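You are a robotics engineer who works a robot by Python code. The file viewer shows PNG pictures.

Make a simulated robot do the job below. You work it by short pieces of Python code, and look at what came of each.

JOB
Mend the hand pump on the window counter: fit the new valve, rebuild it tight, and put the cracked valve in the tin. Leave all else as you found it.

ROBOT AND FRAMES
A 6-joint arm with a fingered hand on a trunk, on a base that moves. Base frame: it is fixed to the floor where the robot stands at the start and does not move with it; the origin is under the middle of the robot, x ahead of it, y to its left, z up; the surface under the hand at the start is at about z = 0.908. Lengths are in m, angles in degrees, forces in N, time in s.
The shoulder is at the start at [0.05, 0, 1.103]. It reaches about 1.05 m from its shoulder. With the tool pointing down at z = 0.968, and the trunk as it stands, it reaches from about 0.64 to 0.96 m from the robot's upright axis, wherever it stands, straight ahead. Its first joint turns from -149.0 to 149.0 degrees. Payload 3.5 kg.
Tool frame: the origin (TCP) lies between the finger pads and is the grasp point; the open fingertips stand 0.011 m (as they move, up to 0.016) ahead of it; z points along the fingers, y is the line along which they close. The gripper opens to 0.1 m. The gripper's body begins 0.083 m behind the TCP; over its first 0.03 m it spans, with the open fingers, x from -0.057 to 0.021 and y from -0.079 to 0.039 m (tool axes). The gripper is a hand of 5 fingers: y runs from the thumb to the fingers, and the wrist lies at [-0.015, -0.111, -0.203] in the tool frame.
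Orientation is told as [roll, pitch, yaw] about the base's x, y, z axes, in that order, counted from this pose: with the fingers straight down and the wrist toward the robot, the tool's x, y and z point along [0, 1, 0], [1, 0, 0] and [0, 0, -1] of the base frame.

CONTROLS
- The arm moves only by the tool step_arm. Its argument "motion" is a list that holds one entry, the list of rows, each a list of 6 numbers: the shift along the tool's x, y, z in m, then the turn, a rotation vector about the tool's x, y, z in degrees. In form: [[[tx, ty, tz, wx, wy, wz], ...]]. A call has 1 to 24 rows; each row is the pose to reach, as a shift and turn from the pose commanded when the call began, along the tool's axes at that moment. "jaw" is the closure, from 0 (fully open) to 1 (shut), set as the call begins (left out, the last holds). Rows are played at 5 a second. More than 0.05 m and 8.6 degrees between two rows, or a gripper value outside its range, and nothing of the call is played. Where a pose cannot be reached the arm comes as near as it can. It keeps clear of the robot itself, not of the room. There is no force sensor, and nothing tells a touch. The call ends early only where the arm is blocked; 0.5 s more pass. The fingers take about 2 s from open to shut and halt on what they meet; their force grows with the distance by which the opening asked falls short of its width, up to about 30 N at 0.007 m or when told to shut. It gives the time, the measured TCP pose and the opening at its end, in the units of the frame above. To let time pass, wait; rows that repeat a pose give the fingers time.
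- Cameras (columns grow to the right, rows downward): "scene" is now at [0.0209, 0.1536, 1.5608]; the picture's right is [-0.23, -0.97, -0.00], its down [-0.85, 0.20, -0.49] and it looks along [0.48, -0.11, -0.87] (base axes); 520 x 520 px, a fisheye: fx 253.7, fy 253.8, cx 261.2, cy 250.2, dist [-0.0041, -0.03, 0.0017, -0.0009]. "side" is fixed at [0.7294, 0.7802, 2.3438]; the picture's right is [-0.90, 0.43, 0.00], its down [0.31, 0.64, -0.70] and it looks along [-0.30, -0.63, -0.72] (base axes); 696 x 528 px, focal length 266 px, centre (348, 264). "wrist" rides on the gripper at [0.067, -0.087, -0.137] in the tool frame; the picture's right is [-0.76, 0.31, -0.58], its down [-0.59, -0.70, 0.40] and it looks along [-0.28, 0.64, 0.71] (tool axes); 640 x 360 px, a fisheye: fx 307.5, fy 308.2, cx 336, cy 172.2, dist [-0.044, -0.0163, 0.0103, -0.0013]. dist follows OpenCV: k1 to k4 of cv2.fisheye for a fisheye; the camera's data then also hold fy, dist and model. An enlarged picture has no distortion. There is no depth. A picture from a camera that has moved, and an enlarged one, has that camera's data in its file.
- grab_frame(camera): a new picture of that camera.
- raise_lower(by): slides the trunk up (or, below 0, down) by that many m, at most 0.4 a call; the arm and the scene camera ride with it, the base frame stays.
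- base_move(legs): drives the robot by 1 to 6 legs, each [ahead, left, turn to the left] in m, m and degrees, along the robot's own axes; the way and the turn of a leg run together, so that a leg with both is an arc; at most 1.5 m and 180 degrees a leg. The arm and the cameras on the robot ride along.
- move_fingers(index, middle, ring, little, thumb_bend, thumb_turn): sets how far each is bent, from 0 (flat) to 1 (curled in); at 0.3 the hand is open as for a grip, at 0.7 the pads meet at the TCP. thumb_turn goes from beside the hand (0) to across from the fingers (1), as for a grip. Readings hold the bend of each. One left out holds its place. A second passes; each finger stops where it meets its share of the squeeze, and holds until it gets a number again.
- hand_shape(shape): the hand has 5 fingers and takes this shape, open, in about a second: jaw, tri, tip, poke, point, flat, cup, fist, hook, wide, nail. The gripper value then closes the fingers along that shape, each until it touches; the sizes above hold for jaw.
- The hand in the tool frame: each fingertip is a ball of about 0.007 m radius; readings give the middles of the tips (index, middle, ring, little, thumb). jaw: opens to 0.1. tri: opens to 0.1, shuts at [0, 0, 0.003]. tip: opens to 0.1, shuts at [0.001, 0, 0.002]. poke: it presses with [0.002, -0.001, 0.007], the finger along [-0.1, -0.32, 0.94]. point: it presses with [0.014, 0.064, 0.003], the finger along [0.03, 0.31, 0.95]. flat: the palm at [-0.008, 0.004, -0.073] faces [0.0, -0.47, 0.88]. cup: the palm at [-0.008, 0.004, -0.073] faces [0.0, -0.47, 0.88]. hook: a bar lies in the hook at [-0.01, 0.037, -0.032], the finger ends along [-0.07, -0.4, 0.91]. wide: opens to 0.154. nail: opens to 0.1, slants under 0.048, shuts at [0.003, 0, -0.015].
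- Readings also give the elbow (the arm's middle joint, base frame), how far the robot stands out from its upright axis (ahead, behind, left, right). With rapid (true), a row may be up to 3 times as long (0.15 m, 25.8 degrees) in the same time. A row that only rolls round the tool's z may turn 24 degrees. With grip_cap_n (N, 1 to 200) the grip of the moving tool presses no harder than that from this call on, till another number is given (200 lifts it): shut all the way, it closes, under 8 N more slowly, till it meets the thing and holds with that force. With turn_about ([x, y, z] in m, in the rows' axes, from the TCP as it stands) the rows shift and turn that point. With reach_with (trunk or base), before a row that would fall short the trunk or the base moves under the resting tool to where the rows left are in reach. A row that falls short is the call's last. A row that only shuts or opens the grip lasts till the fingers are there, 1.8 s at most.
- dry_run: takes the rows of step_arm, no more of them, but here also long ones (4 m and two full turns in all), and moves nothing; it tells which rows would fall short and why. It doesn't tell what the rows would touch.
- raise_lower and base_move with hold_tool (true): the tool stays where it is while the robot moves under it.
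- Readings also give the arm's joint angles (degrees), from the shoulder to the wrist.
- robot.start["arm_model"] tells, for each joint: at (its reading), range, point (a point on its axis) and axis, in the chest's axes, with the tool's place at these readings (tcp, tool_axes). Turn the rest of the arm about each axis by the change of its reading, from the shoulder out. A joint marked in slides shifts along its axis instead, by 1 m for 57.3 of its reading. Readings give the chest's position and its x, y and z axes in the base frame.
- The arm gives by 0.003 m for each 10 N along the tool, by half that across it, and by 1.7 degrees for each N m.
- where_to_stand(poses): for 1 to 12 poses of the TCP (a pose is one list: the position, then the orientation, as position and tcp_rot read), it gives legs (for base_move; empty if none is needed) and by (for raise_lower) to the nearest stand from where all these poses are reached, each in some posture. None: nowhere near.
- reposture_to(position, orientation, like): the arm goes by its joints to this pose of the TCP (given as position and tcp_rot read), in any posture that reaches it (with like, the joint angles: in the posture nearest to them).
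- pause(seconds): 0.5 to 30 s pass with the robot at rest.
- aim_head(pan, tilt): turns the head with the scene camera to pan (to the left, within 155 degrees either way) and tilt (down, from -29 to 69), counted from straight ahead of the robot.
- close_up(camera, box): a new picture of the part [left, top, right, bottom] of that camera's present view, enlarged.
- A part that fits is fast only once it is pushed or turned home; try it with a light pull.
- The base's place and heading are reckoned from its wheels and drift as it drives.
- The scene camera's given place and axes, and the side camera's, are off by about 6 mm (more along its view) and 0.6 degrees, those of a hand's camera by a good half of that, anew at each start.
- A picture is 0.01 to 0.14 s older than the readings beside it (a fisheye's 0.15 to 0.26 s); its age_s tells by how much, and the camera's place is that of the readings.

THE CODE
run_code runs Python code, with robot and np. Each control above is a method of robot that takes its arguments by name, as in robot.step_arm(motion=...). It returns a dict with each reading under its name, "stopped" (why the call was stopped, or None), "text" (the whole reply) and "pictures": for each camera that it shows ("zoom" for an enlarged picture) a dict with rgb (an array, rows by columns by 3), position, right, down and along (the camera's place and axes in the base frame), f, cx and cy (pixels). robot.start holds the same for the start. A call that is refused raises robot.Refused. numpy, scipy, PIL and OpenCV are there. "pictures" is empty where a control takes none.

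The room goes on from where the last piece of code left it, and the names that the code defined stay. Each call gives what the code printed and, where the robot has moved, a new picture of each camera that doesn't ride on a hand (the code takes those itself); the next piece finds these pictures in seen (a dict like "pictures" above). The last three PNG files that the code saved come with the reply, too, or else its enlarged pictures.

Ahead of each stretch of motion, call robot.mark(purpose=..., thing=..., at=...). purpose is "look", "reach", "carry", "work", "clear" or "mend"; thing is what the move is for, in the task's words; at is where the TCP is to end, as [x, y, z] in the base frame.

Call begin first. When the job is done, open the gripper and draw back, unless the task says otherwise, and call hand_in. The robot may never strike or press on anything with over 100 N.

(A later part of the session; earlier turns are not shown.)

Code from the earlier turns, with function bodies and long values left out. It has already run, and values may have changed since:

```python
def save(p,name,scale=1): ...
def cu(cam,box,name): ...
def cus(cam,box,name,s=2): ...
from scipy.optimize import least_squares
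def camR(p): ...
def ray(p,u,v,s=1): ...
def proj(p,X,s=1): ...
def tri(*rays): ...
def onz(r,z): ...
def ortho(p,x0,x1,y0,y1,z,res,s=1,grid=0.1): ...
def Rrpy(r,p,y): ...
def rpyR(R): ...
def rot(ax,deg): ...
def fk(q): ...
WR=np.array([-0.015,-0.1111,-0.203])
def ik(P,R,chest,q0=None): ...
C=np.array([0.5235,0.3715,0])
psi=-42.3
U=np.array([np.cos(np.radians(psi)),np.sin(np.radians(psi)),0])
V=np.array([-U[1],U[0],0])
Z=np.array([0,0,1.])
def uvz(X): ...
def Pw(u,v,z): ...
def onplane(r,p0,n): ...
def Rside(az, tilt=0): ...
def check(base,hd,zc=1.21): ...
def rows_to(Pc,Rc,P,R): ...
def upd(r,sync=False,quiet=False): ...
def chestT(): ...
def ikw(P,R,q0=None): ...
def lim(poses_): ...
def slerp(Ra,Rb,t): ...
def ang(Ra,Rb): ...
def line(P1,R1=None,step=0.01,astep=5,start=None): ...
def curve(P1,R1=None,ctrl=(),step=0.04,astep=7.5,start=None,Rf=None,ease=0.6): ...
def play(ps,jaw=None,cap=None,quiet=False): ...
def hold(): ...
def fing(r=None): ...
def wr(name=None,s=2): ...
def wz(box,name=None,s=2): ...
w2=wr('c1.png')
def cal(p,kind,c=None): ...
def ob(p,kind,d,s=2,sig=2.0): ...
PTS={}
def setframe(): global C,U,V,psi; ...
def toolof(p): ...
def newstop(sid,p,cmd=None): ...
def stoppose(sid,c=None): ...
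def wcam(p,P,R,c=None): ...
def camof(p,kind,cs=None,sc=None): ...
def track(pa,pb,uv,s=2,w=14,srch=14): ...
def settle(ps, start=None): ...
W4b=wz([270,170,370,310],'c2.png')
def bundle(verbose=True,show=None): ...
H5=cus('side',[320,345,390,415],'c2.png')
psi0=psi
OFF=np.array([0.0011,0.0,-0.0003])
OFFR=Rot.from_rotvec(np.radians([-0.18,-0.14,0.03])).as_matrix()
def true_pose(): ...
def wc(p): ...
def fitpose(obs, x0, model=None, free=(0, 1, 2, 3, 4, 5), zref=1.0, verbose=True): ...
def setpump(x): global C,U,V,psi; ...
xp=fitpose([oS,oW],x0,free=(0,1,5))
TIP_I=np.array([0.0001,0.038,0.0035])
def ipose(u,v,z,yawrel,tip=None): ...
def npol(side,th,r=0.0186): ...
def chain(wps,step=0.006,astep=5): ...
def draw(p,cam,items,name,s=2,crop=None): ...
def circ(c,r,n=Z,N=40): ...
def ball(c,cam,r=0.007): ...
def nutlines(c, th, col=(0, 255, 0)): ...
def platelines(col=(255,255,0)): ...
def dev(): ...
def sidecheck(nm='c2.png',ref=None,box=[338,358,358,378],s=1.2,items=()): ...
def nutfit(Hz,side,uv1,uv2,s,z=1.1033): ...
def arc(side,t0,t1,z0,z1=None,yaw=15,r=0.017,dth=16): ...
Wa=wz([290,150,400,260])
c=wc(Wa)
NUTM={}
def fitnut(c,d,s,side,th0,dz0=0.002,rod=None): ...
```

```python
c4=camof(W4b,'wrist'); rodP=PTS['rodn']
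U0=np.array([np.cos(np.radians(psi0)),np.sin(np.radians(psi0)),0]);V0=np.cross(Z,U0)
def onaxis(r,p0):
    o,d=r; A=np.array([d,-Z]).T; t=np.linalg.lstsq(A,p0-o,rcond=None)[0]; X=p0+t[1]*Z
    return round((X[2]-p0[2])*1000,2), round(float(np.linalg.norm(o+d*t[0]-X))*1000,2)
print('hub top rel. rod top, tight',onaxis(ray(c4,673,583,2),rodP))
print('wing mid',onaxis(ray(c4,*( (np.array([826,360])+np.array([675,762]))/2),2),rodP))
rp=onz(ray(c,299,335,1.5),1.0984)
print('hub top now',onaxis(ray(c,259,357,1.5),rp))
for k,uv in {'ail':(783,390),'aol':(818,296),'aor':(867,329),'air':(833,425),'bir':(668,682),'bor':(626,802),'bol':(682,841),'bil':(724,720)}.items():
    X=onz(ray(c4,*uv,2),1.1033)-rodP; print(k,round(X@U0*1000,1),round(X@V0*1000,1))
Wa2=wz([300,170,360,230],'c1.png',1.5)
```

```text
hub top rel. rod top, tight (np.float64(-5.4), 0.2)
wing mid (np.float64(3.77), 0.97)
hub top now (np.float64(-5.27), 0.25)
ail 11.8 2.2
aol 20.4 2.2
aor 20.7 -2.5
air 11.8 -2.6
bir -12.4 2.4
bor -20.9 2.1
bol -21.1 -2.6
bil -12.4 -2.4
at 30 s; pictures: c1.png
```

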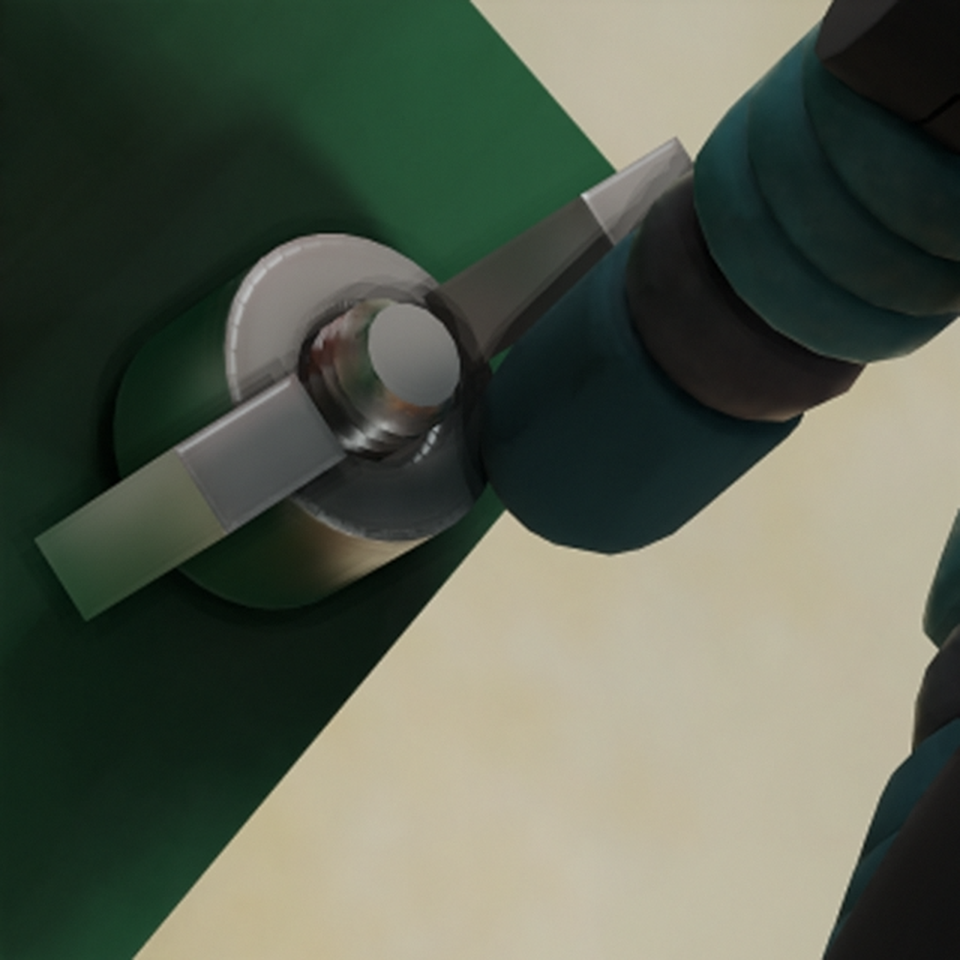

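```python
def hop(side,t_end,t_land,z,yaw,sg=1,r=0.017,zup=0.016):
    a=np.array(npol(side,t_end-sg*12,r)); b=np.array(npol(side,t_land,r)); out=side*np.array([0,0.003])
    return [ipose(*a,z+0.006,yaw),ipose(*(a+out*0.5),z+zup*0.9,yaw),ipose(*(a*0.75+b*0.25+out),z+zup,yaw),ipose(*(a*0.4+b*0.6+out),z+zup,yaw),ipose(*(a*0.08+b*0.92),z+zup,yaw),ipose(*b,z+zup*0.8,yaw),ipose(*b,z+zup*0.3,yaw),ipose(*b,z,yaw)]
def look(side,th,dz=0.0,box=[300,170,360,230]):
    dev(); fing()
    Hz=sidecheck(items=nutlines(Pw(0,side*0.0516,1.0798+dz),psi+th),s=1)
    Wa=wz(box); Wa['T']=true_pose(); c=wc(Wa)
    draw(Wa,c,nutlines(Pw(0,side*0.0516,1.0798+dz),psi+th)+platelines(),'c1.png',1.5); return Wa,c
ps=arc(-1,327,362,1.098,1.097)+hop(-1,362,165,1.097,15)+arc(-1,165,327,1.097,1.098)
print(len(ps))
play(settle(ps)[:-2]+[ps[-1]]); Wa,c=look(-1,-11)
```

```text
22
t 35.4 stop None pos [0.4809 0.2907 1.1006] rpy [-0.2, 0.0, -16.5] gap 0.057 err mm [ 1.2 -0.3 -1.1] deg [-0.19  0.06 -0.21] q [-31.4  99.3   0.    6.  -36.6 -93.2  78.5] chest z 1.2094
dev reading [ 0.2 -0.2 -0.8] dev cam [-0.1 -1.2 -0.4]
gap 0.057 bend [0.45, 0.91, 0.94, 0.96, 0.43, 1.0] tips [[-0.4, 39.1, 3.5], [-8.6, -10.9, -31.5], [-23.4, -15.5, -40.8], [-32.9, -15.7, -48.8], [1.2, -39.4, 3.2]]
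pump shift px (3.3/mm) [[0.0, -0.2], [0.2, -0.5], [0.3, -0.1], [0.0, 0.1]]
at 35 s; pictures: scene, side, c2.png, c1.png
```

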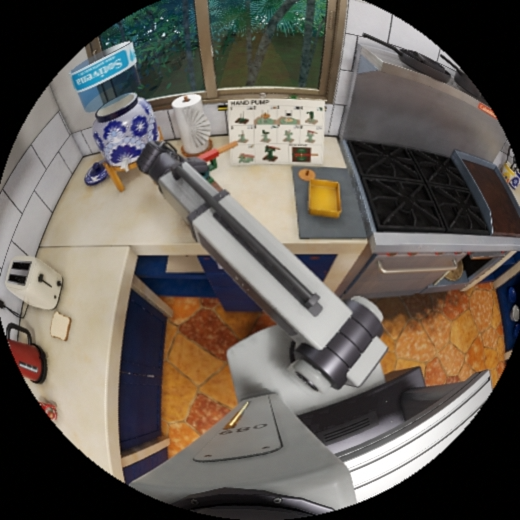

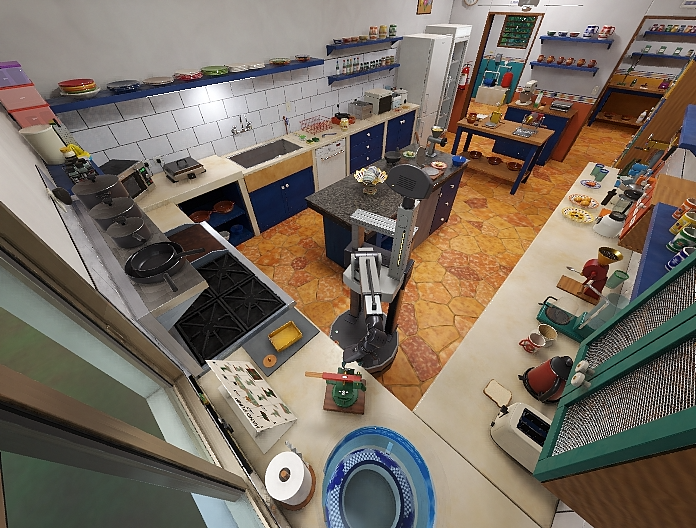

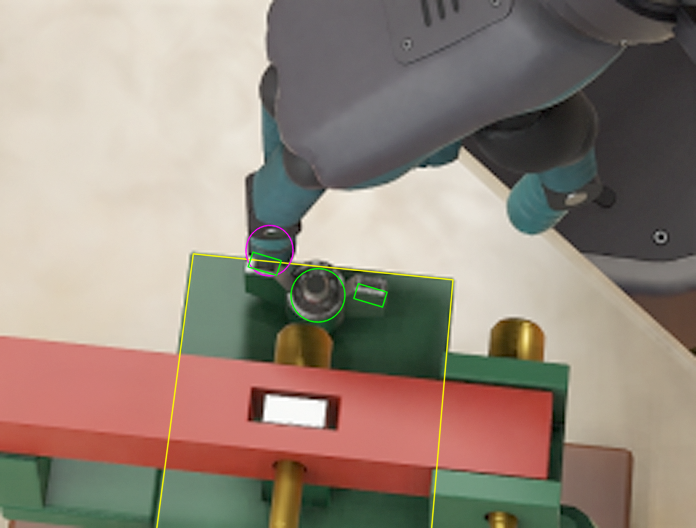

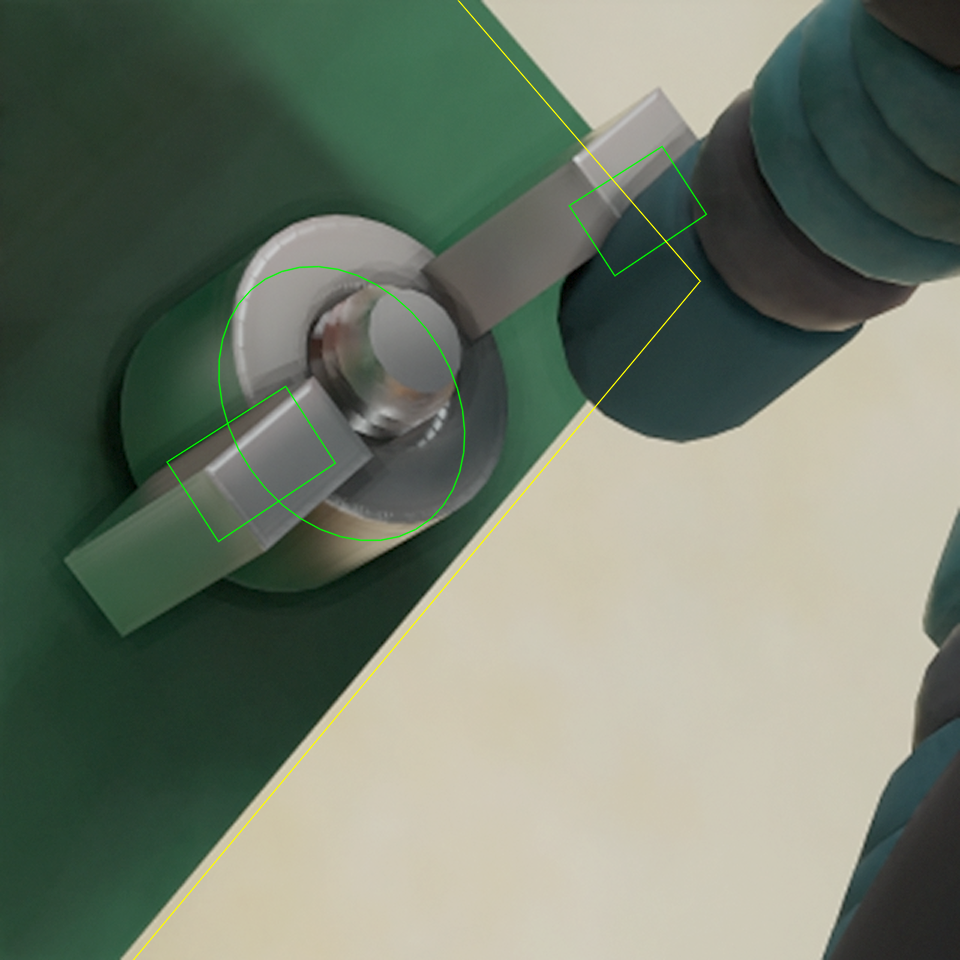

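```python
ps=arc(-1,327,362,1.098,1.098)+hop(-1,362,165,1.098,15)+arc(-1,165,327,1.098,1.099)
play(ps+[ps[-1]]); Wa,c=look(-1,-4,0.002)
```

```text
t 40.5 stop None pos [0.481  0.2896 1.1019] rpy [-0.2, 0.0, -16.5] gap 0.0682 err mm [ 1.3 -1.4 -0.8] deg [-0.19  0.06 -0.21] q [-31.3  99.4   0.    6.  -36.6 -93.3  78.3] chest z 1.2094
dev reading [ 0.9 -1.1 -0.5] dev cam [ 0.1 -1.  -0.2]
gap 0.0682 bend [0.43, 0.91, 0.94, 0.96, 0.43, 1.0] tips [[0.3, 41.1, 2.7], [-8.6, -10.9, -31.5], [-23.4, -15.5, -40.8], [-32.9, -15.7, -48.8], [1.2, -39.4, 3.2]]
pump shift px (3.3/mm) [[0.0, -0.2], [0.1, -0.5], [0.3, -0.2], [0.0, 0.1]]
at 41 s; pictures: scene, side, c2.png, c1.png
```

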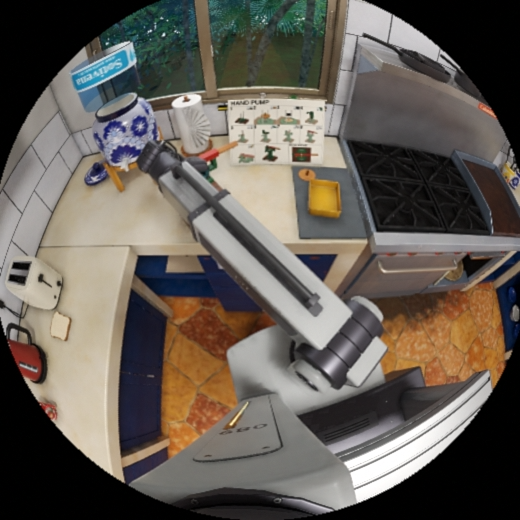

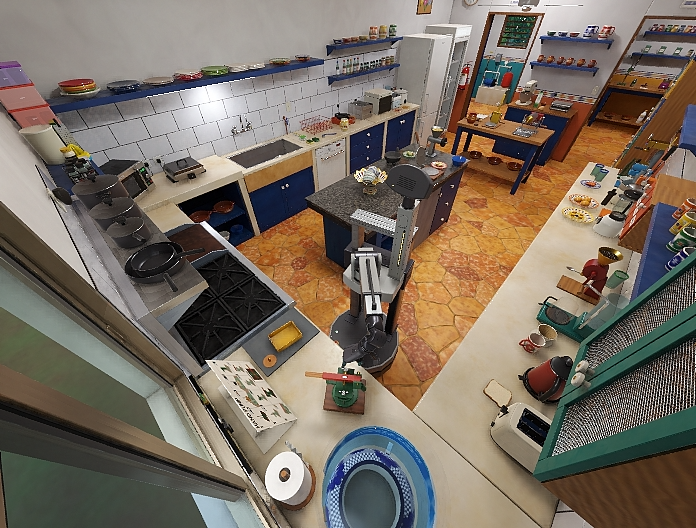

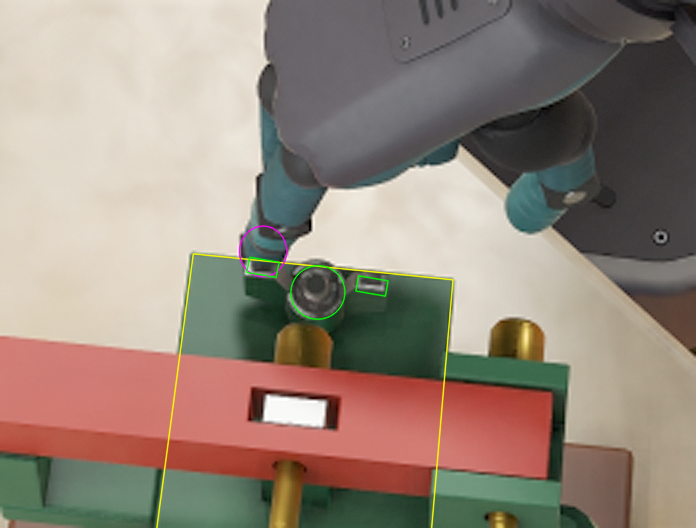

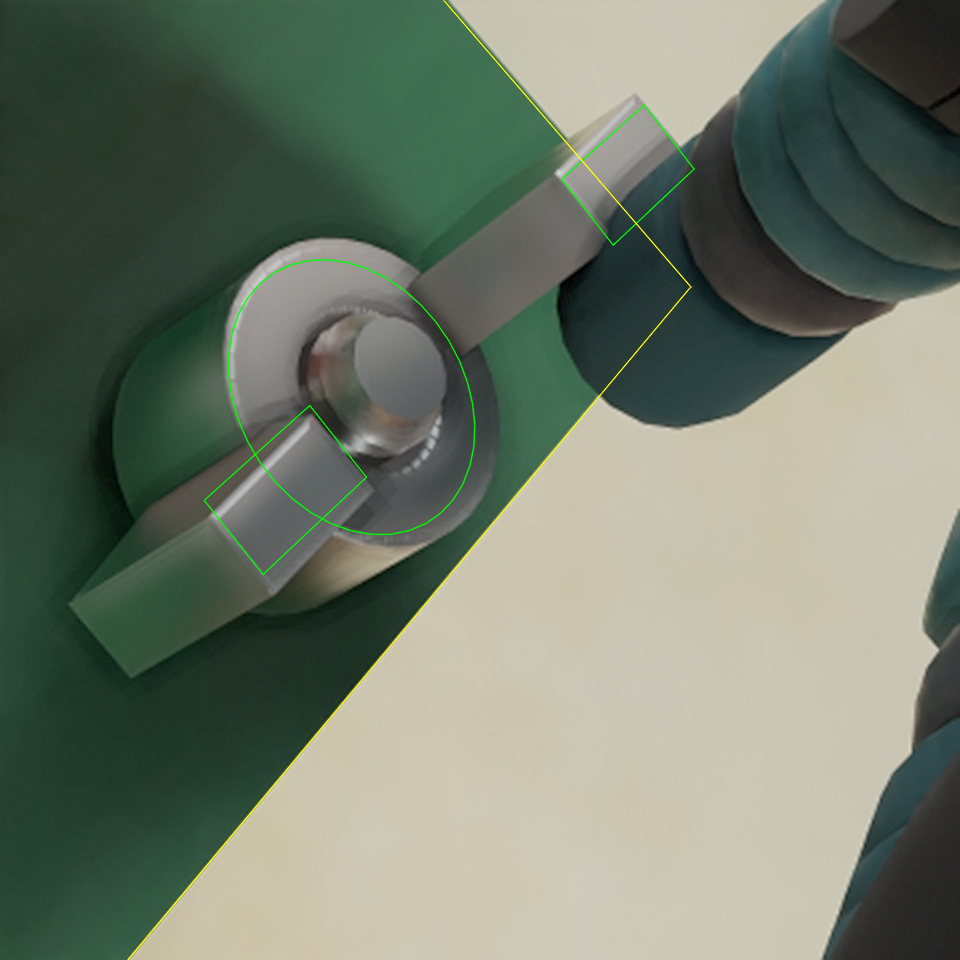

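```python
from scipy.ndimage import map_coordinates, gaussian_filter
from scipy.optimize import minimize
def edgefit(p,cam,c0,r0,arcs=None,sig=1.2,rng=0.0008,freer=True):
    # horizontal circle near c0 (world), fitted in x, y (and radius) to the picture's edges
    G=gaussian_filter(np.asarray(p['rgb']).astype(float),(sig,sig,0))
    t=np.radians(np.arange(0,360,4.)); 
    if arcs: t=np.array([a for a in t if any(((np.degrees(a)-lo)%360)<=(hi-lo) for lo,hi in arcs)])
    D=np.outer(np.cos(t),U)+np.outer(np.sin(t),V); c=np.array(c0,float); r=r0
    for it,g in enumerate((rng,rng*0.6,rng*0.4)):
        offs=np.linspace(-g,g,41); prof=[]
        for o in offs:
            uv=proj(cam,c+(r+o)*D); prof.append(np.stack([map_coordinates(G[...,k],[uv[:,1],uv[:,0]],order=1) for k in range(3)],1))
        gr=np.linalg.norm(np.gradient(np.array(prof),axis=0),axis=2); j=gr.argmax(0); w=gr.max(0); w=np.minimum(w,np.percentile(w,60))
        A=np.c_[np.cos(t),np.sin(t),np.ones(len(t))*(1 if freer else 0)]
        sol=least_squares(lambda x:np.r_[(A@x-offs[j]*1000)*w/w.max(),x[2]*1e-3],np.zeros(3),loss='cauchy',f_scale=0.08)
        c=c+(sol.x[0]*U+sol.x[1]*V)/1000; r+=sol.x[2]/1000*(1 if freer else 0)
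    return c,r
def rise(p,cam,hubuv,roduv,s,name=None):
    cr,rr=edgefit(p,cam,onz(ray(cam,*roduv,s),1.0984),0.0026,rng=0.0005)
    h0=onaxis(ray(cam,*hubuv,s),cr)[0]/1000
    ch,rh=edgefit(p,cam,onz(ray(cam,*hubuv,s),1.0984+h0),0.0089,rng=0.0007)
    uv=proj(cam,ch)[0]; print('hub rel rod, off-axis',onaxis(ray(cam,*uv),cr),'radii',round(rr*1000,2),round(rh*1000,2))
    if name: draw(p,cam,[(circ(cr,rr),(255,0,0)),(circ(ch,rh),(255,0,0))],name,1)
rise(W4b,c4,(673,583),(716,560),2,'c1.png')
Wa2['T']=(ipose(*npol(-1,327,0.017),1.098,15)[0]+OFF,true_pose()[1])
rise(Wa2,wc(Wa2),(361,387),(414,355),1.5,'c2.png')
rise(Wa,c,(361.5,391.5),(400.5,367),1.5,'c3.png')
```

```text
hub rel rod, off-axis (np.float64(-5.38), 0.04) radii 2.95 8.97
hub rel rod, off-axis (np.float64(-4.74), 0.03) radii 2.96 9.01
hub rel rod, off-axis (np.float64(-3.44), 0.03) radii 2.97 8.99
at 41 s; pictures: c1.png, c2.png, c3.png
```

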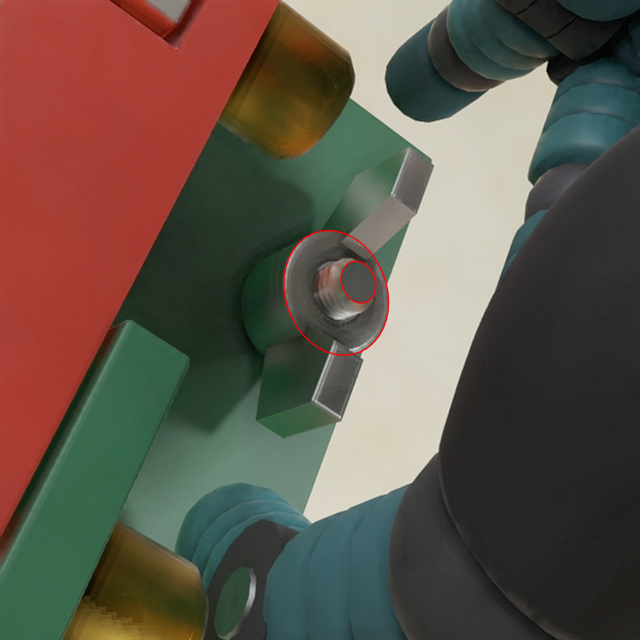

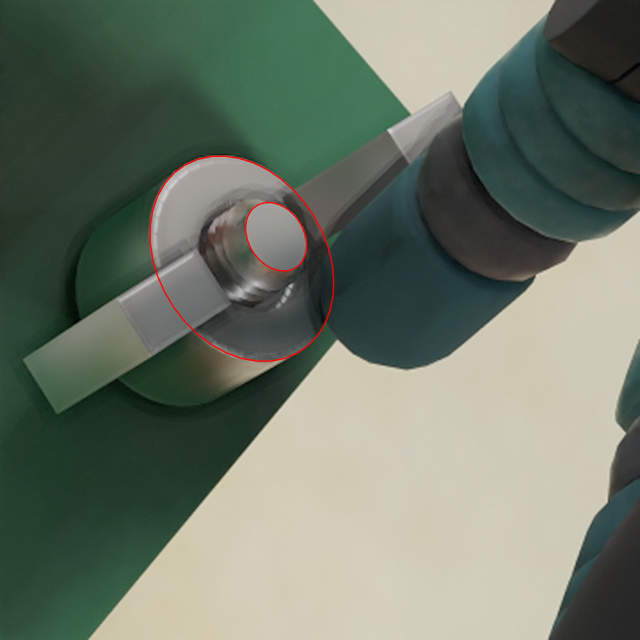

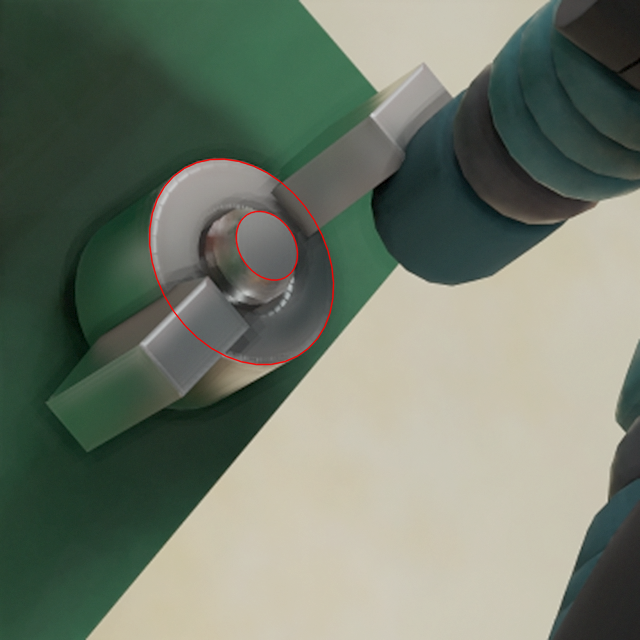

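```python
def ipose(u,v,z,yawrel,tip=None,lean=0):
    R=Rrpy(0,0,psi+yawrel)@rot([0,1,0],lean); t=TIP_I if tip is None else tip
    return (Pw(u,v,z)-OFFR@R@t-OFF,R)
print((ipose(0,0,1.1,0,lean=13)[1]@WR)@V,(ipose(0,0,1.1,0,lean=0)[1]@WR)@V)
def spin(side,t0,t1,z0,yaw=15,r=0.0175,dth=24,lean=13,lean0=None,pitch=0.00125):
    n=int(np.ceil(abs(t1-t0)/dth)); out=[]
    for i in range(1,n+1):
        t=t0+(t1-t0)*i/n; l=lean if lean0 is None else lean0+(lean-lean0)*min(1,i/3)
        out.append(ipose(*npol(side,t,r),z0+pitch*(t-t0)/360,yaw,lean=l))
    return out
def look2(side,hubrel,box=[300,170,360,230],nm='c1.png',sidepic=True):
    dev(); fing()
    if sidepic: Hz=sidecheck(s=1)
    T=true_pose(); uv=proj(wcam(wr(),*T),Pw(0,side*0.0516,1.096))[0]
    Wa=wz([uv[0]-30,uv[1]-30,uv[0]+30,uv[1]+30]); Wa['T']=T; c=wc(Wa)
    rp=Pw(0,side*0.0516,1.0984)
    best=None
    G=gaussian_filter(np.asarray(Wa['rgb']).astype(float),(1.5,1.5,0)); gm=np.sqrt((np.gradient(G,axis=0)**2+np.gradient(G,axis=1)**2).sum(2)); gm=np.minimum(gm,6)
    for du in np.arange(-0.003,0.0031,0.0002):
        for dv in np.arange(-0.003,0.0031,0.0002):
            q=rp+du*U+dv*V; uv=proj(c,np.r_[circ(q,0.00296,N=30),circ(q+hubrel*Z,0.009,N=50)])
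            s=map_coordinates(gm,[uv[:,1],uv[:,0]],order=1).sum()
            if best is None or s>best[0]: best=(s,q)
    q=best[1]; print('rod seen off by',((uvz(q)-uvz(rp))*1000).round(1))
    rise(Wa,c,proj(c,q+hubrel*Z)[0],proj(c,q)[0],1,nm); return Wa,c
ps=spin(-1,327,327+360,1.099,lean0=0)
play(ps+[ps[-1]]); Wa,c=look2(-1,-0.0022)
```

```text
-0.06028061500358313 -0.015
t 44.3 stop None pos [0.48   0.2892 1.1042] rpy [13.0, 0.1, -16.4] gap 0.053 err mm [ 0.3 -0.6  0.4] deg [ 0.03  0.1  -0.11] q [-30.7  99.4   0.    3.3 -35.  -82.5  85.5] chest z 1.2094
dev reading [-0.4 -0.9  0.7] dev cam [ 0.1 -1.2 -1.7]
gap 0.053 bend [0.52, 0.91, 0.94, 0.96, 0.45, 1.0] tips [[-0.2, 27.5, 3.5], [-8.8, -11.6, -32.8], [-23.4, -15.5, -40.8], [-32.9, -15.7, -48.8], [1.2, -39.4, 3.2]]
pump shift px (3.3/mm) [[0.0, -0.2], [0.0, -0.6], [0.3, -0.1], [0.0, 0.1]]
rod seen off by [ 1.4 -0.4  0. ]
hub rel rod, off-axis (np.float64(-2.24), 0.02) radii 2.97 9.04
at 46 s; pictures: scene, side, c2.png, c1.png
```

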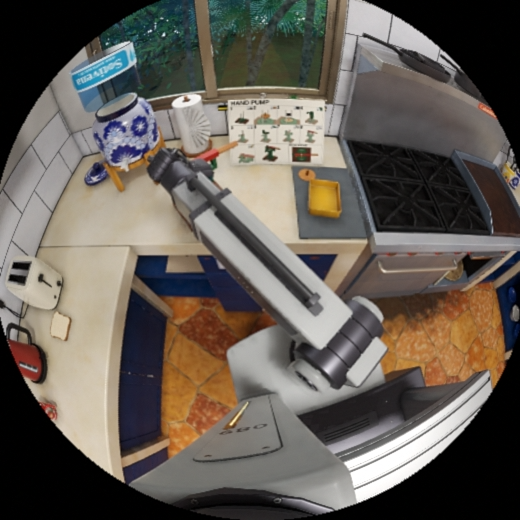

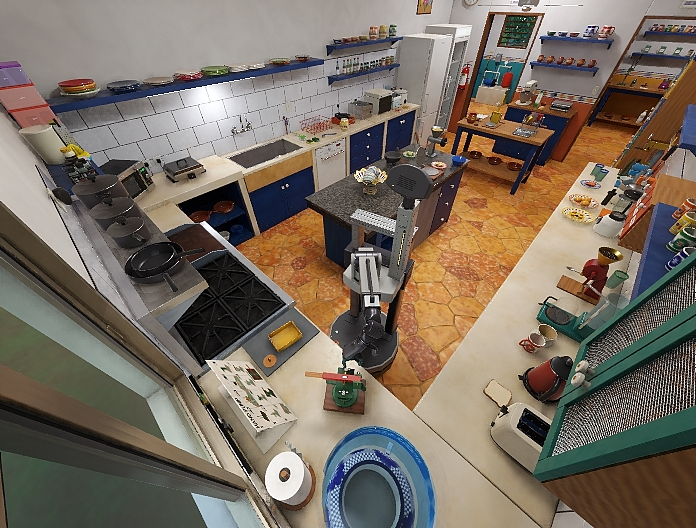

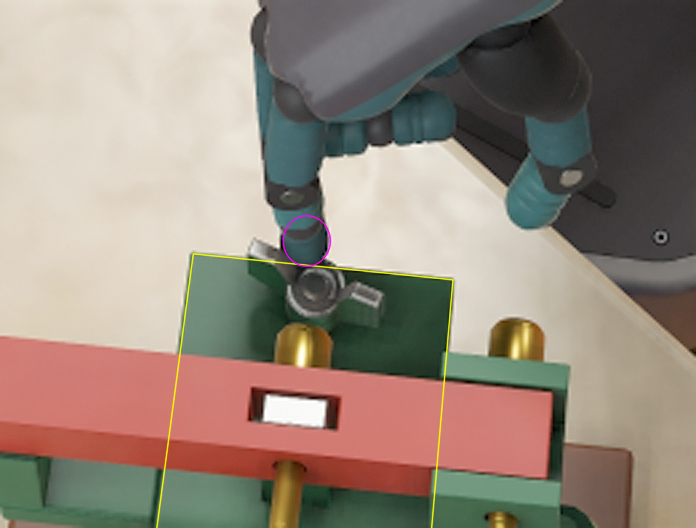

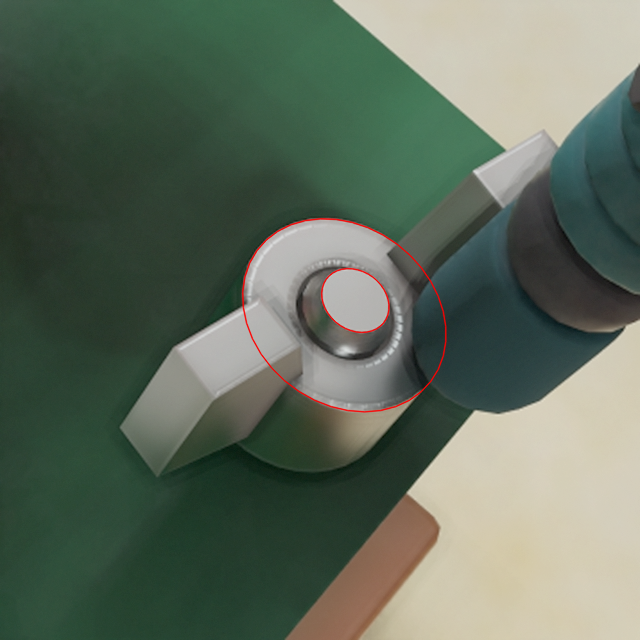

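```python
def linefit(p,cam,A,B,nrm,rng=0.004,n=40):
    G=gaussian_filter(np.asarray(p['rgb']).astype(float),(1.2,1.2,0)); H,Wd=G.shape[:2]
    gch=G[...,1]/(G.sum(2)+1)*400   # greenness
    offs=np.linspace(-rng,rng,161); pts=np.array([A+(B-A)*t for t in np.linspace(0,1,n)]); prof=[]
    ok=np.ones(n,bool)
    for o in offs:
        uv=proj(cam,pts+o*nrm); ok&=(uv[:,0]>2)&(uv[:,0]<Wd-3)&(uv[:,1]>2)&(uv[:,1]<H-3)
        prof.append(map_coordinates(G.sum(2),[uv[:,1],uv[:,0]],order=1))
    gr=np.gradient(np.array(prof),axis=0)[:,ok]
    tot=np.minimum(np.maximum(gr,0),40).sum(1); j=tot.argmax(); w=tot[max(0,j-4):j+5]
    return float((offs[max(0,j-4):j+5]*w).sum()/w.sum()),int(ok.sum())
def hubheight(p,cam,side,h0,name=None):
    # plate edges that face away from the camera give the view's shift
    du,n1=linefit(p,cam,Pw(0.0395,side*0.020,1.0798),Pw(0.0395,side*0.063,1.0798),U)
    dv,n2=linefit(p,cam,Pw(-0.03,side*0.0656,1.0798),Pw(0.03,side*0.0656,1.0798),side*V)
    ax=Pw(du,side*(0.0516+dv),1.0798)
    G=gaussian_filter(np.asarray(p['rgb']).astype(float),(1.5,1.5,0)); gm=np.minimum(np.sqrt((np.gradient(G,axis=0)**2+np.gradient(G,axis=1)**2).sum(2)),6)
    hs=np.arange(h0-0.003,h0+0.002,0.0001); sc=[]
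    for h in hs:
        uv=proj(cam,circ(ax+h*Z,0.009,N=90)); sc.append(map_coordinates(gm,[uv[:,1],uv[:,0]],order=1).sum())
    h=hs[int(np.argmax(sc))]
    ch,rh=edgefit(p,cam,ax+h*Z,0.009,rng=0.0006,freer=False)
    hh,off=onaxis(ray(cam,*proj(cam,ch)[0]),ax)
    if name: draw(p,cam,[(circ(ch,rh),(255,0,0)),(np.array([ax+0.0395*U-side*0.03*V,ax+0.0395*U+side*0.014*V,ax-0.03*U+side*0.014*V]),(255,255,0))],name,1)
    print('hub top over plate %.2f mm, off axis %.2f, shift %.1f %.1f'%(hh,off,du*1000,dv*1000)); return hh/1000,off
def nutview(side,h):
    T=true_pose(); uv=proj(wcam(w2,*T),Pw(0.004,side*0.0516,1.0798+h*0.8))[0]
    Wa=wz([uv[0]-36,uv[1]-36,uv[0]+36,uv[1]+36]); Wa['T']=T; return Wa,wc(Wa)
hubheight(Wa2,wc(Wa2),-1,0.014)
Wa,c=nutview(-1,0.016); h,_=hubheight(Wa,c,-1,0.016)
def spin(side,t0,t1,z0,yaw=15,r=0.0175,dth=24,lean=13,lean0=None,pitch=0.00125,egg=None,tip=None):
    n=int(np.ceil(abs(t1-t0)/dth)); out=[]
    for i in range(1,n+1):
        t=t0+(t1-t0)*i/n; l=lean if lean0 is None else lean0+(lean-lean0)*min(1,i/3)
        rr=r+(0.0035*max(0,np.cos(np.radians(t-egg)))**2 if egg is not None else 0)
        out.append(ipose(*npol(side,t,rr),z0+pitch*(t-t0)/360,yaw,lean=l,tip=tip))
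    return out
zb=1.10025; turns=2.45
for i in range(2):
    ps=spin(-1,327,327+360,zb,egg=305); zb+=0.00125; turns+=1
    play(ps+[ps[-1]],quiet=True); fing()
    Wa,c=nutview(-1,h+0.00125); h1,off=hubheight(Wa,c,-1,h+0.00125,'c1.png')
    if h1-h<0.0009 or off>0.4: h=h1; print('stopped rising'); break
    h=h1
Hz=sidecheck(s=1)
```

```text
hub top over plate 13.84 mm, off axis 0.24, shift 0.8 -0.2
hub top over plate 16.10 mm, off axis 0.10, shift 1.6 0.6
gap 0.0567 bend [0.46, 0.91, 0.94, 0.96, 0.45, 1.0] tips [[-0.1, 36.7, 3.4], [-8.8, -11.0, -31.5], [-23.4, -15.5, -40.8], [-32.9, -15.7, -48.8], [1.2, -39.4, 3.2]]
hub top over plate 16.81 mm, off axis 0.10, shift 1.0 -0.8
stopped rising
pump shift px (3.3/mm) [[-0.1, 2.1], [0.3, 2.0], [0.2, 2.4], [0.2, 2.5]]
at 50 s; pictures: scene, side, c1.png, c2.png
```

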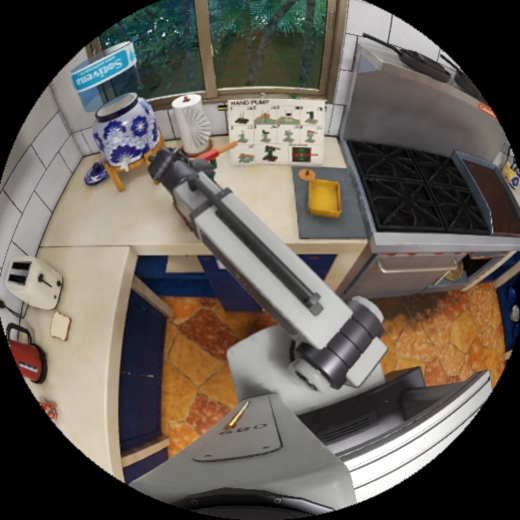

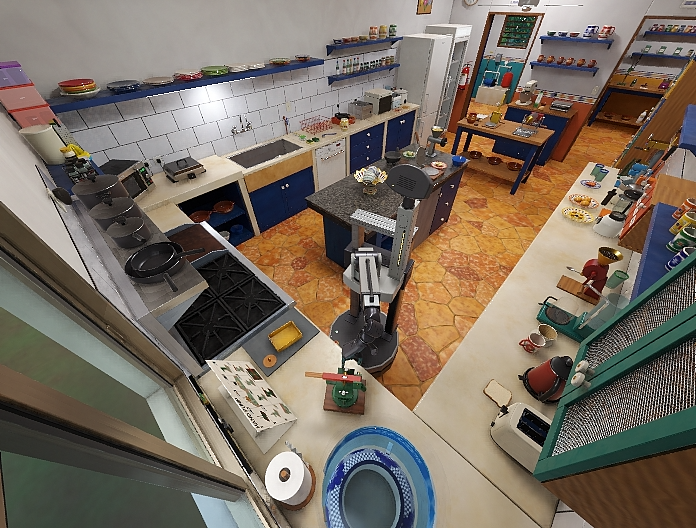

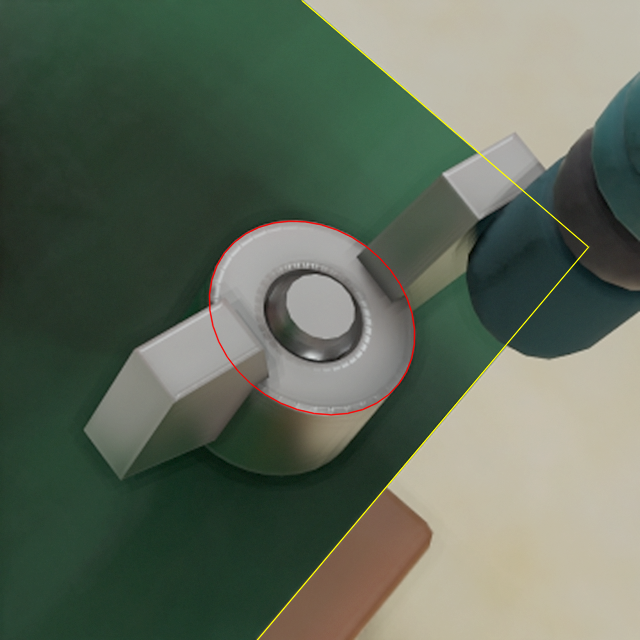

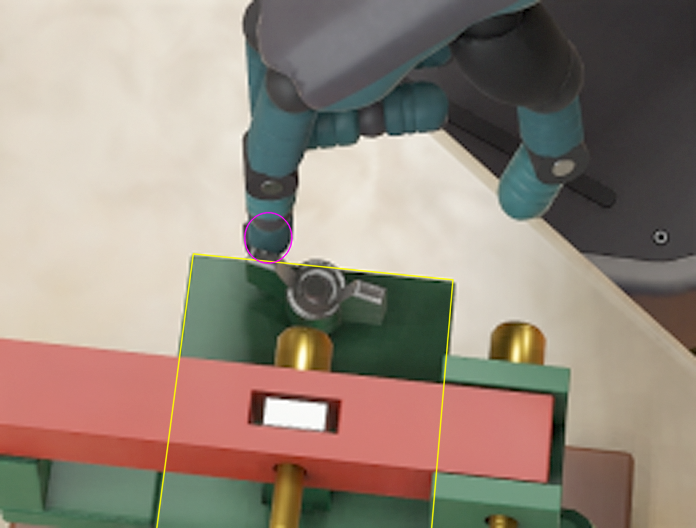

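```python
rise(Wa,c,(313,317),(320,307),1,None)
Href=robot.close_up(camera='side',box=[320,345,390,415])['pictures']['zoom']
cS=cal(H5,'side')
REFUV={'base_hf':(217,955),'base_pf':(832,1020),'rodf':(521,713),'lev_hn':(216,410),'pl_hf':(386,770),'lev_pn':(782,467),'base_pn':(858,522)}
xs_ref=fitpose([(cS,REFUV,2,2)],xp,free=(0,1,5),verbose=False); xp_ref=xp.copy()
def repump(keys=None,apply=True):
    # planar pose of the pump from the fixed side camera, relative to the reference picture
    Hb=robot.close_up(camera='side',box=[320,345,390,415])['pictures']['zoom']; keys=keys or list(REFUV)
    d={k:np.array(REFUV[k])+track(H5,Hb,REFUV[k],srch=25) for k in keys}
    x0=fitpose([(cS,{k:REFUV[k] for k in keys},2,2)],xp_ref,free=(0,1,5),verbose=False)
    x=fitpose([(cS,d,2,2)],xp_ref,free=(0,1,5),verbose=False); x=xp_ref+x-x0
    print('pump',x[[0,1,5]].round(4),'moved mm',(np.array([(x[:2]-C[:2])@U[:2],(x[:2]-C[:2])@V[:2]])*1000).round(1),'deg',round(x[5]-psi,2))
    if apply: setpump(x)
    return x
repump()
```

```text
hub rel rod, off-axis (np.float64(-1.64), 0.01) radii 2.96 8.99
pump [  0.5367   0.3403 -31.2308] moved mm [-0.3  0.4] deg 0.05
at 50 s; pictures: 121_zoom.png, 122_zoom.png
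```

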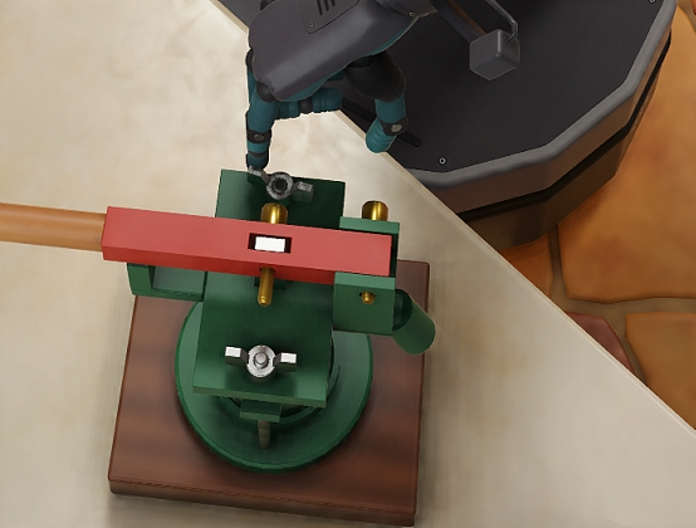

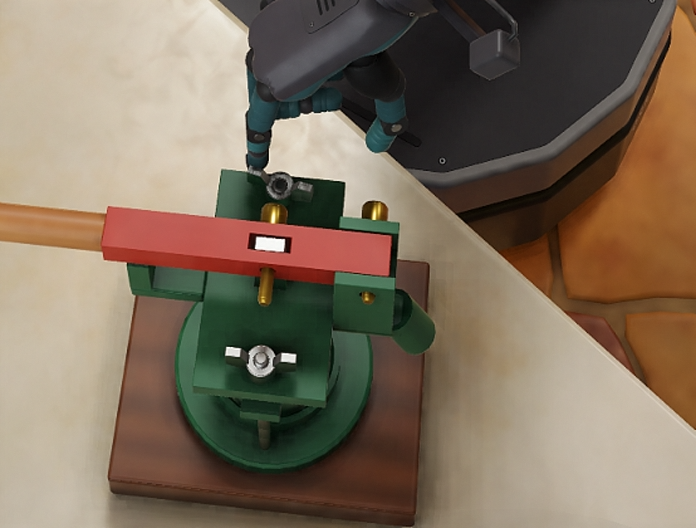

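```python
ZN=1.0798+0.00375   # nut bottom at the thread's start
def wingpose(side,th,yawrel,zb,lean=13,r=0.0162):
    R=Rrpy(0,0,psi+yawrel)@rot([0,1,0],lean)
    return (Pw(*npol(side,th,r),zb+0.015)-OFFR@R@np.array([0.0005,0,0.0025])-OFF,R)
ps=spin(-1,327,440,1.101,egg=305,pitch=0)
back=[ipose(*npol(-1,60,0.0185),1.101,16,lean=13),ipose(*npol(-1,30,0.021),1.101,17,lean=13),ipose(*npol(-1,5,0.027),1.100,19,lean=13)]
g=wingpose(-1,290,20,ZN)
robot.mark(purpose='reach',thing='near wing nut',at=g[0].tolist())
ps=ps+back+line(*g,step=0.008,start=back[-1])
play(settle(ps)); dev(); fing()
Wa=wz([270,180,370,290]); Wa['T']=true_pose(); c=wc(Wa)
draw(Wa,c,nutlines(Pw(0,-0.0516,ZN),psi+110)+platelines(),'c1.png',1.5)
Hz=sidecheck(s=1,items=nutlines(Pw(0,-0.0516,ZN),psi+110))
```

```text
t 52.8 stop None pos [0.5072 0.2801 1.1017] rpy [12.9, 0.0, -11.2] gap 0.0606 err mm [1.7 0.8 0.5] deg [-0.1   0.02  0.03] q [-26.9  99.3   0.    3.  -32.4 -77.5  78.2] chest z 1.2094
dev reading [0.1 1.  0.8] dev cam [-0.3  0.1 -0.8]
gap 0.0606 bend [0.45, 0.91, 0.94, 0.96, 0.45, 1.0] tips [[0.2, 37.2, 3.9], [-8.8, -11.0, -31.5], [-23.4, -15.5, -40.8], [-32.9, -15.7, -48.8], [1.2, -39.4, 3.2]]
pump shift px (3.3/mm) [[-0.1, 2.3], [0.9, 0.0], [0.1, 2.9], [0.2, 2.5]]
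at 53 s; pictures: scene, side, c1.png, c2.png
```

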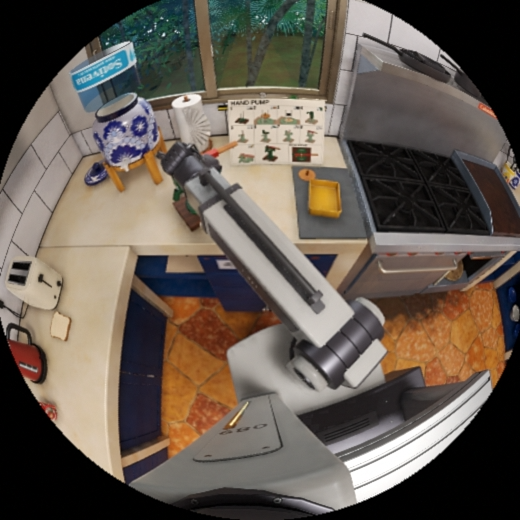

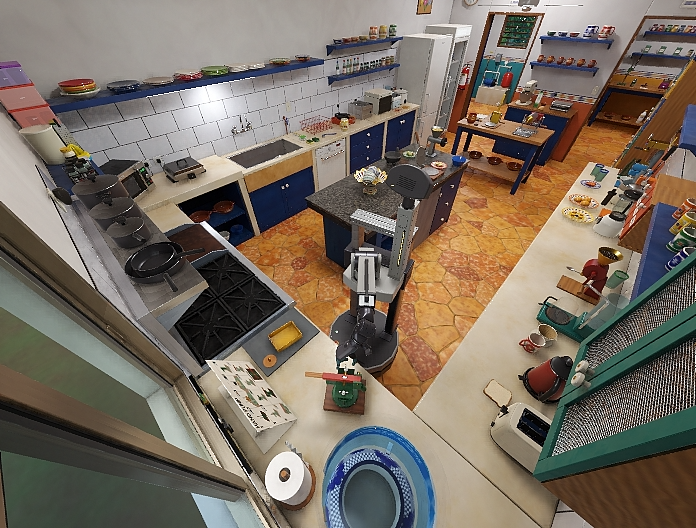

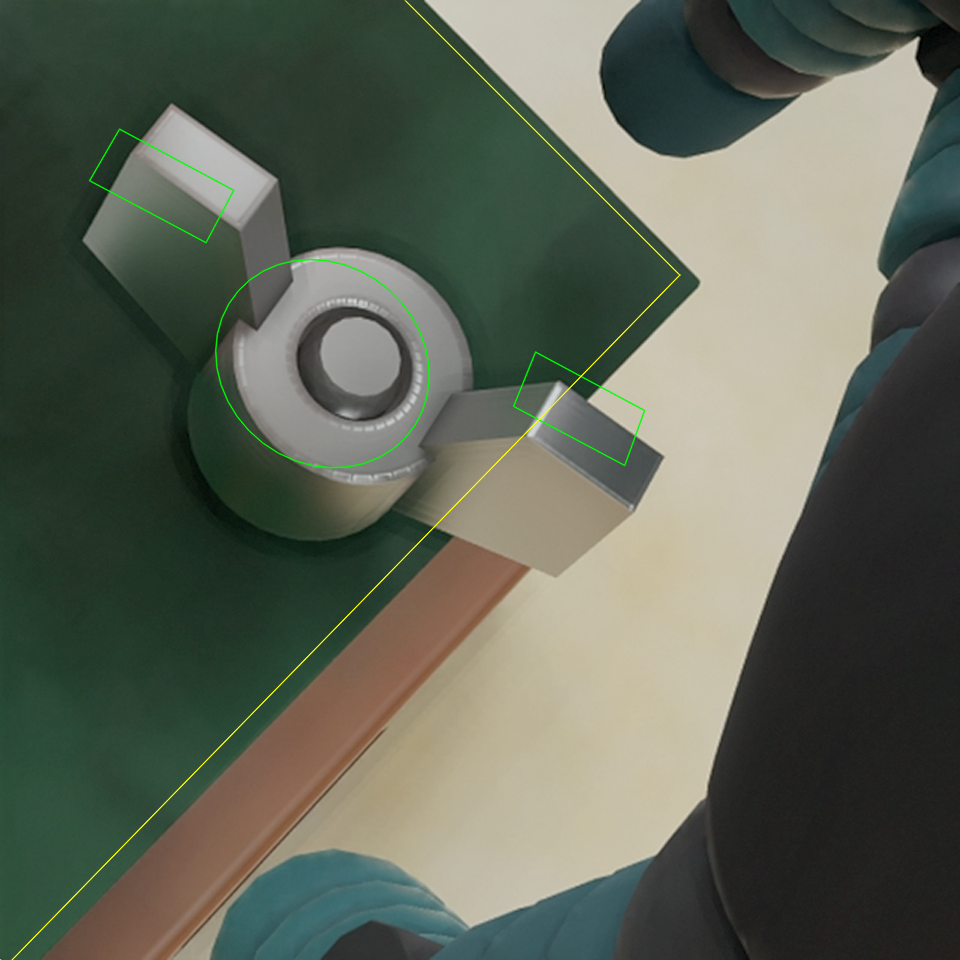

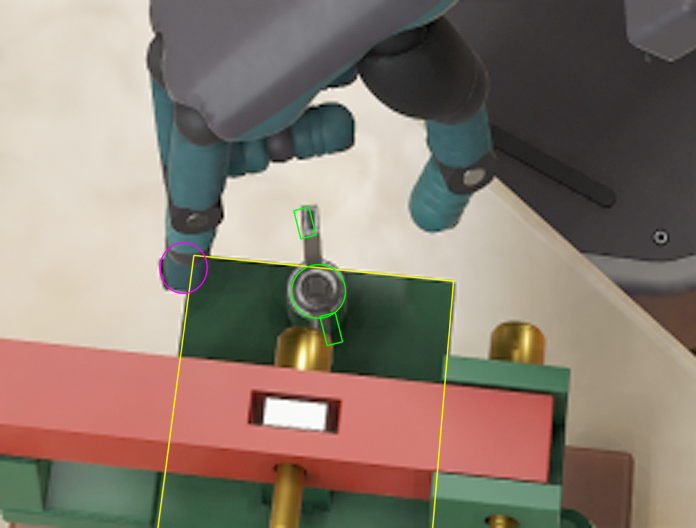

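```python
g=wingpose(-1,288,19,ZN,r=0.0175)
play(line(*g,step=0.0006)+[g],jaw=0.8,cap=5); fing()
play(hold(),jaw=1.0,cap=5); fing(); dev()
Wa=wz([270,180,370,290]); Wa['T']=true_pose(); c=wc(Wa)
draw(Wa,c,platelines(),'c1.png',1.5)
Hz=sidecheck(s=1)
```

```text
t 54.1 stop None pos [0.5048 0.2794 1.1016] rpy [12.9, -0.2, -12.0] gap 0.0227 err mm [0.2 1.2 0.4] deg [-0.14 -0.17  0.23] q [-27.2  99.3   0.    3.  -32.9 -78.   79.2] chest z 1.2094
gap 0.0227 bend [0.6, 0.91, 0.94, 0.96, 0.6, 1.0] tips [[0.4, 17.2, 4.2], [-8.8, -11.0, -31.5], [-23.4, -15.5, -40.8], [-32.9, -15.7, -48.8], [0.3, -21.1, 3.1]]
t 59.6 stop None pos [0.5048 0.2794 1.1016] rpy [12.9, -0.2, -12.0] gap 0.0169 err mm [0.2 1.2 0.4] deg [-0.14 -0.17  0.23] q [-27.2  99.3   0.    3.  -32.9 -78.   79.2] chest z 1.2094
gap 0.0169 bend [0.68, 0.91, 0.94, 0.96, 0.68, 1.0] tips [[1.6, 11.0, 1.9], [-8.8, -11.0, -31.5], [-24.3, -17.8, -41.4], [-34.3, -16.2, -48.7], [0.3, -10.7, 2.9]]
dev reading [-1.4  0.6  0.7] dev cam [-0.5  0.2 -0.1]
pump shift px (3.3/mm) [[-0.1, 2.3], [0.9, 0.0], [0.0, 2.8], [0.2, 2.6]]
at 61 s; pictures: scene, side, c1.png, c2.png
```

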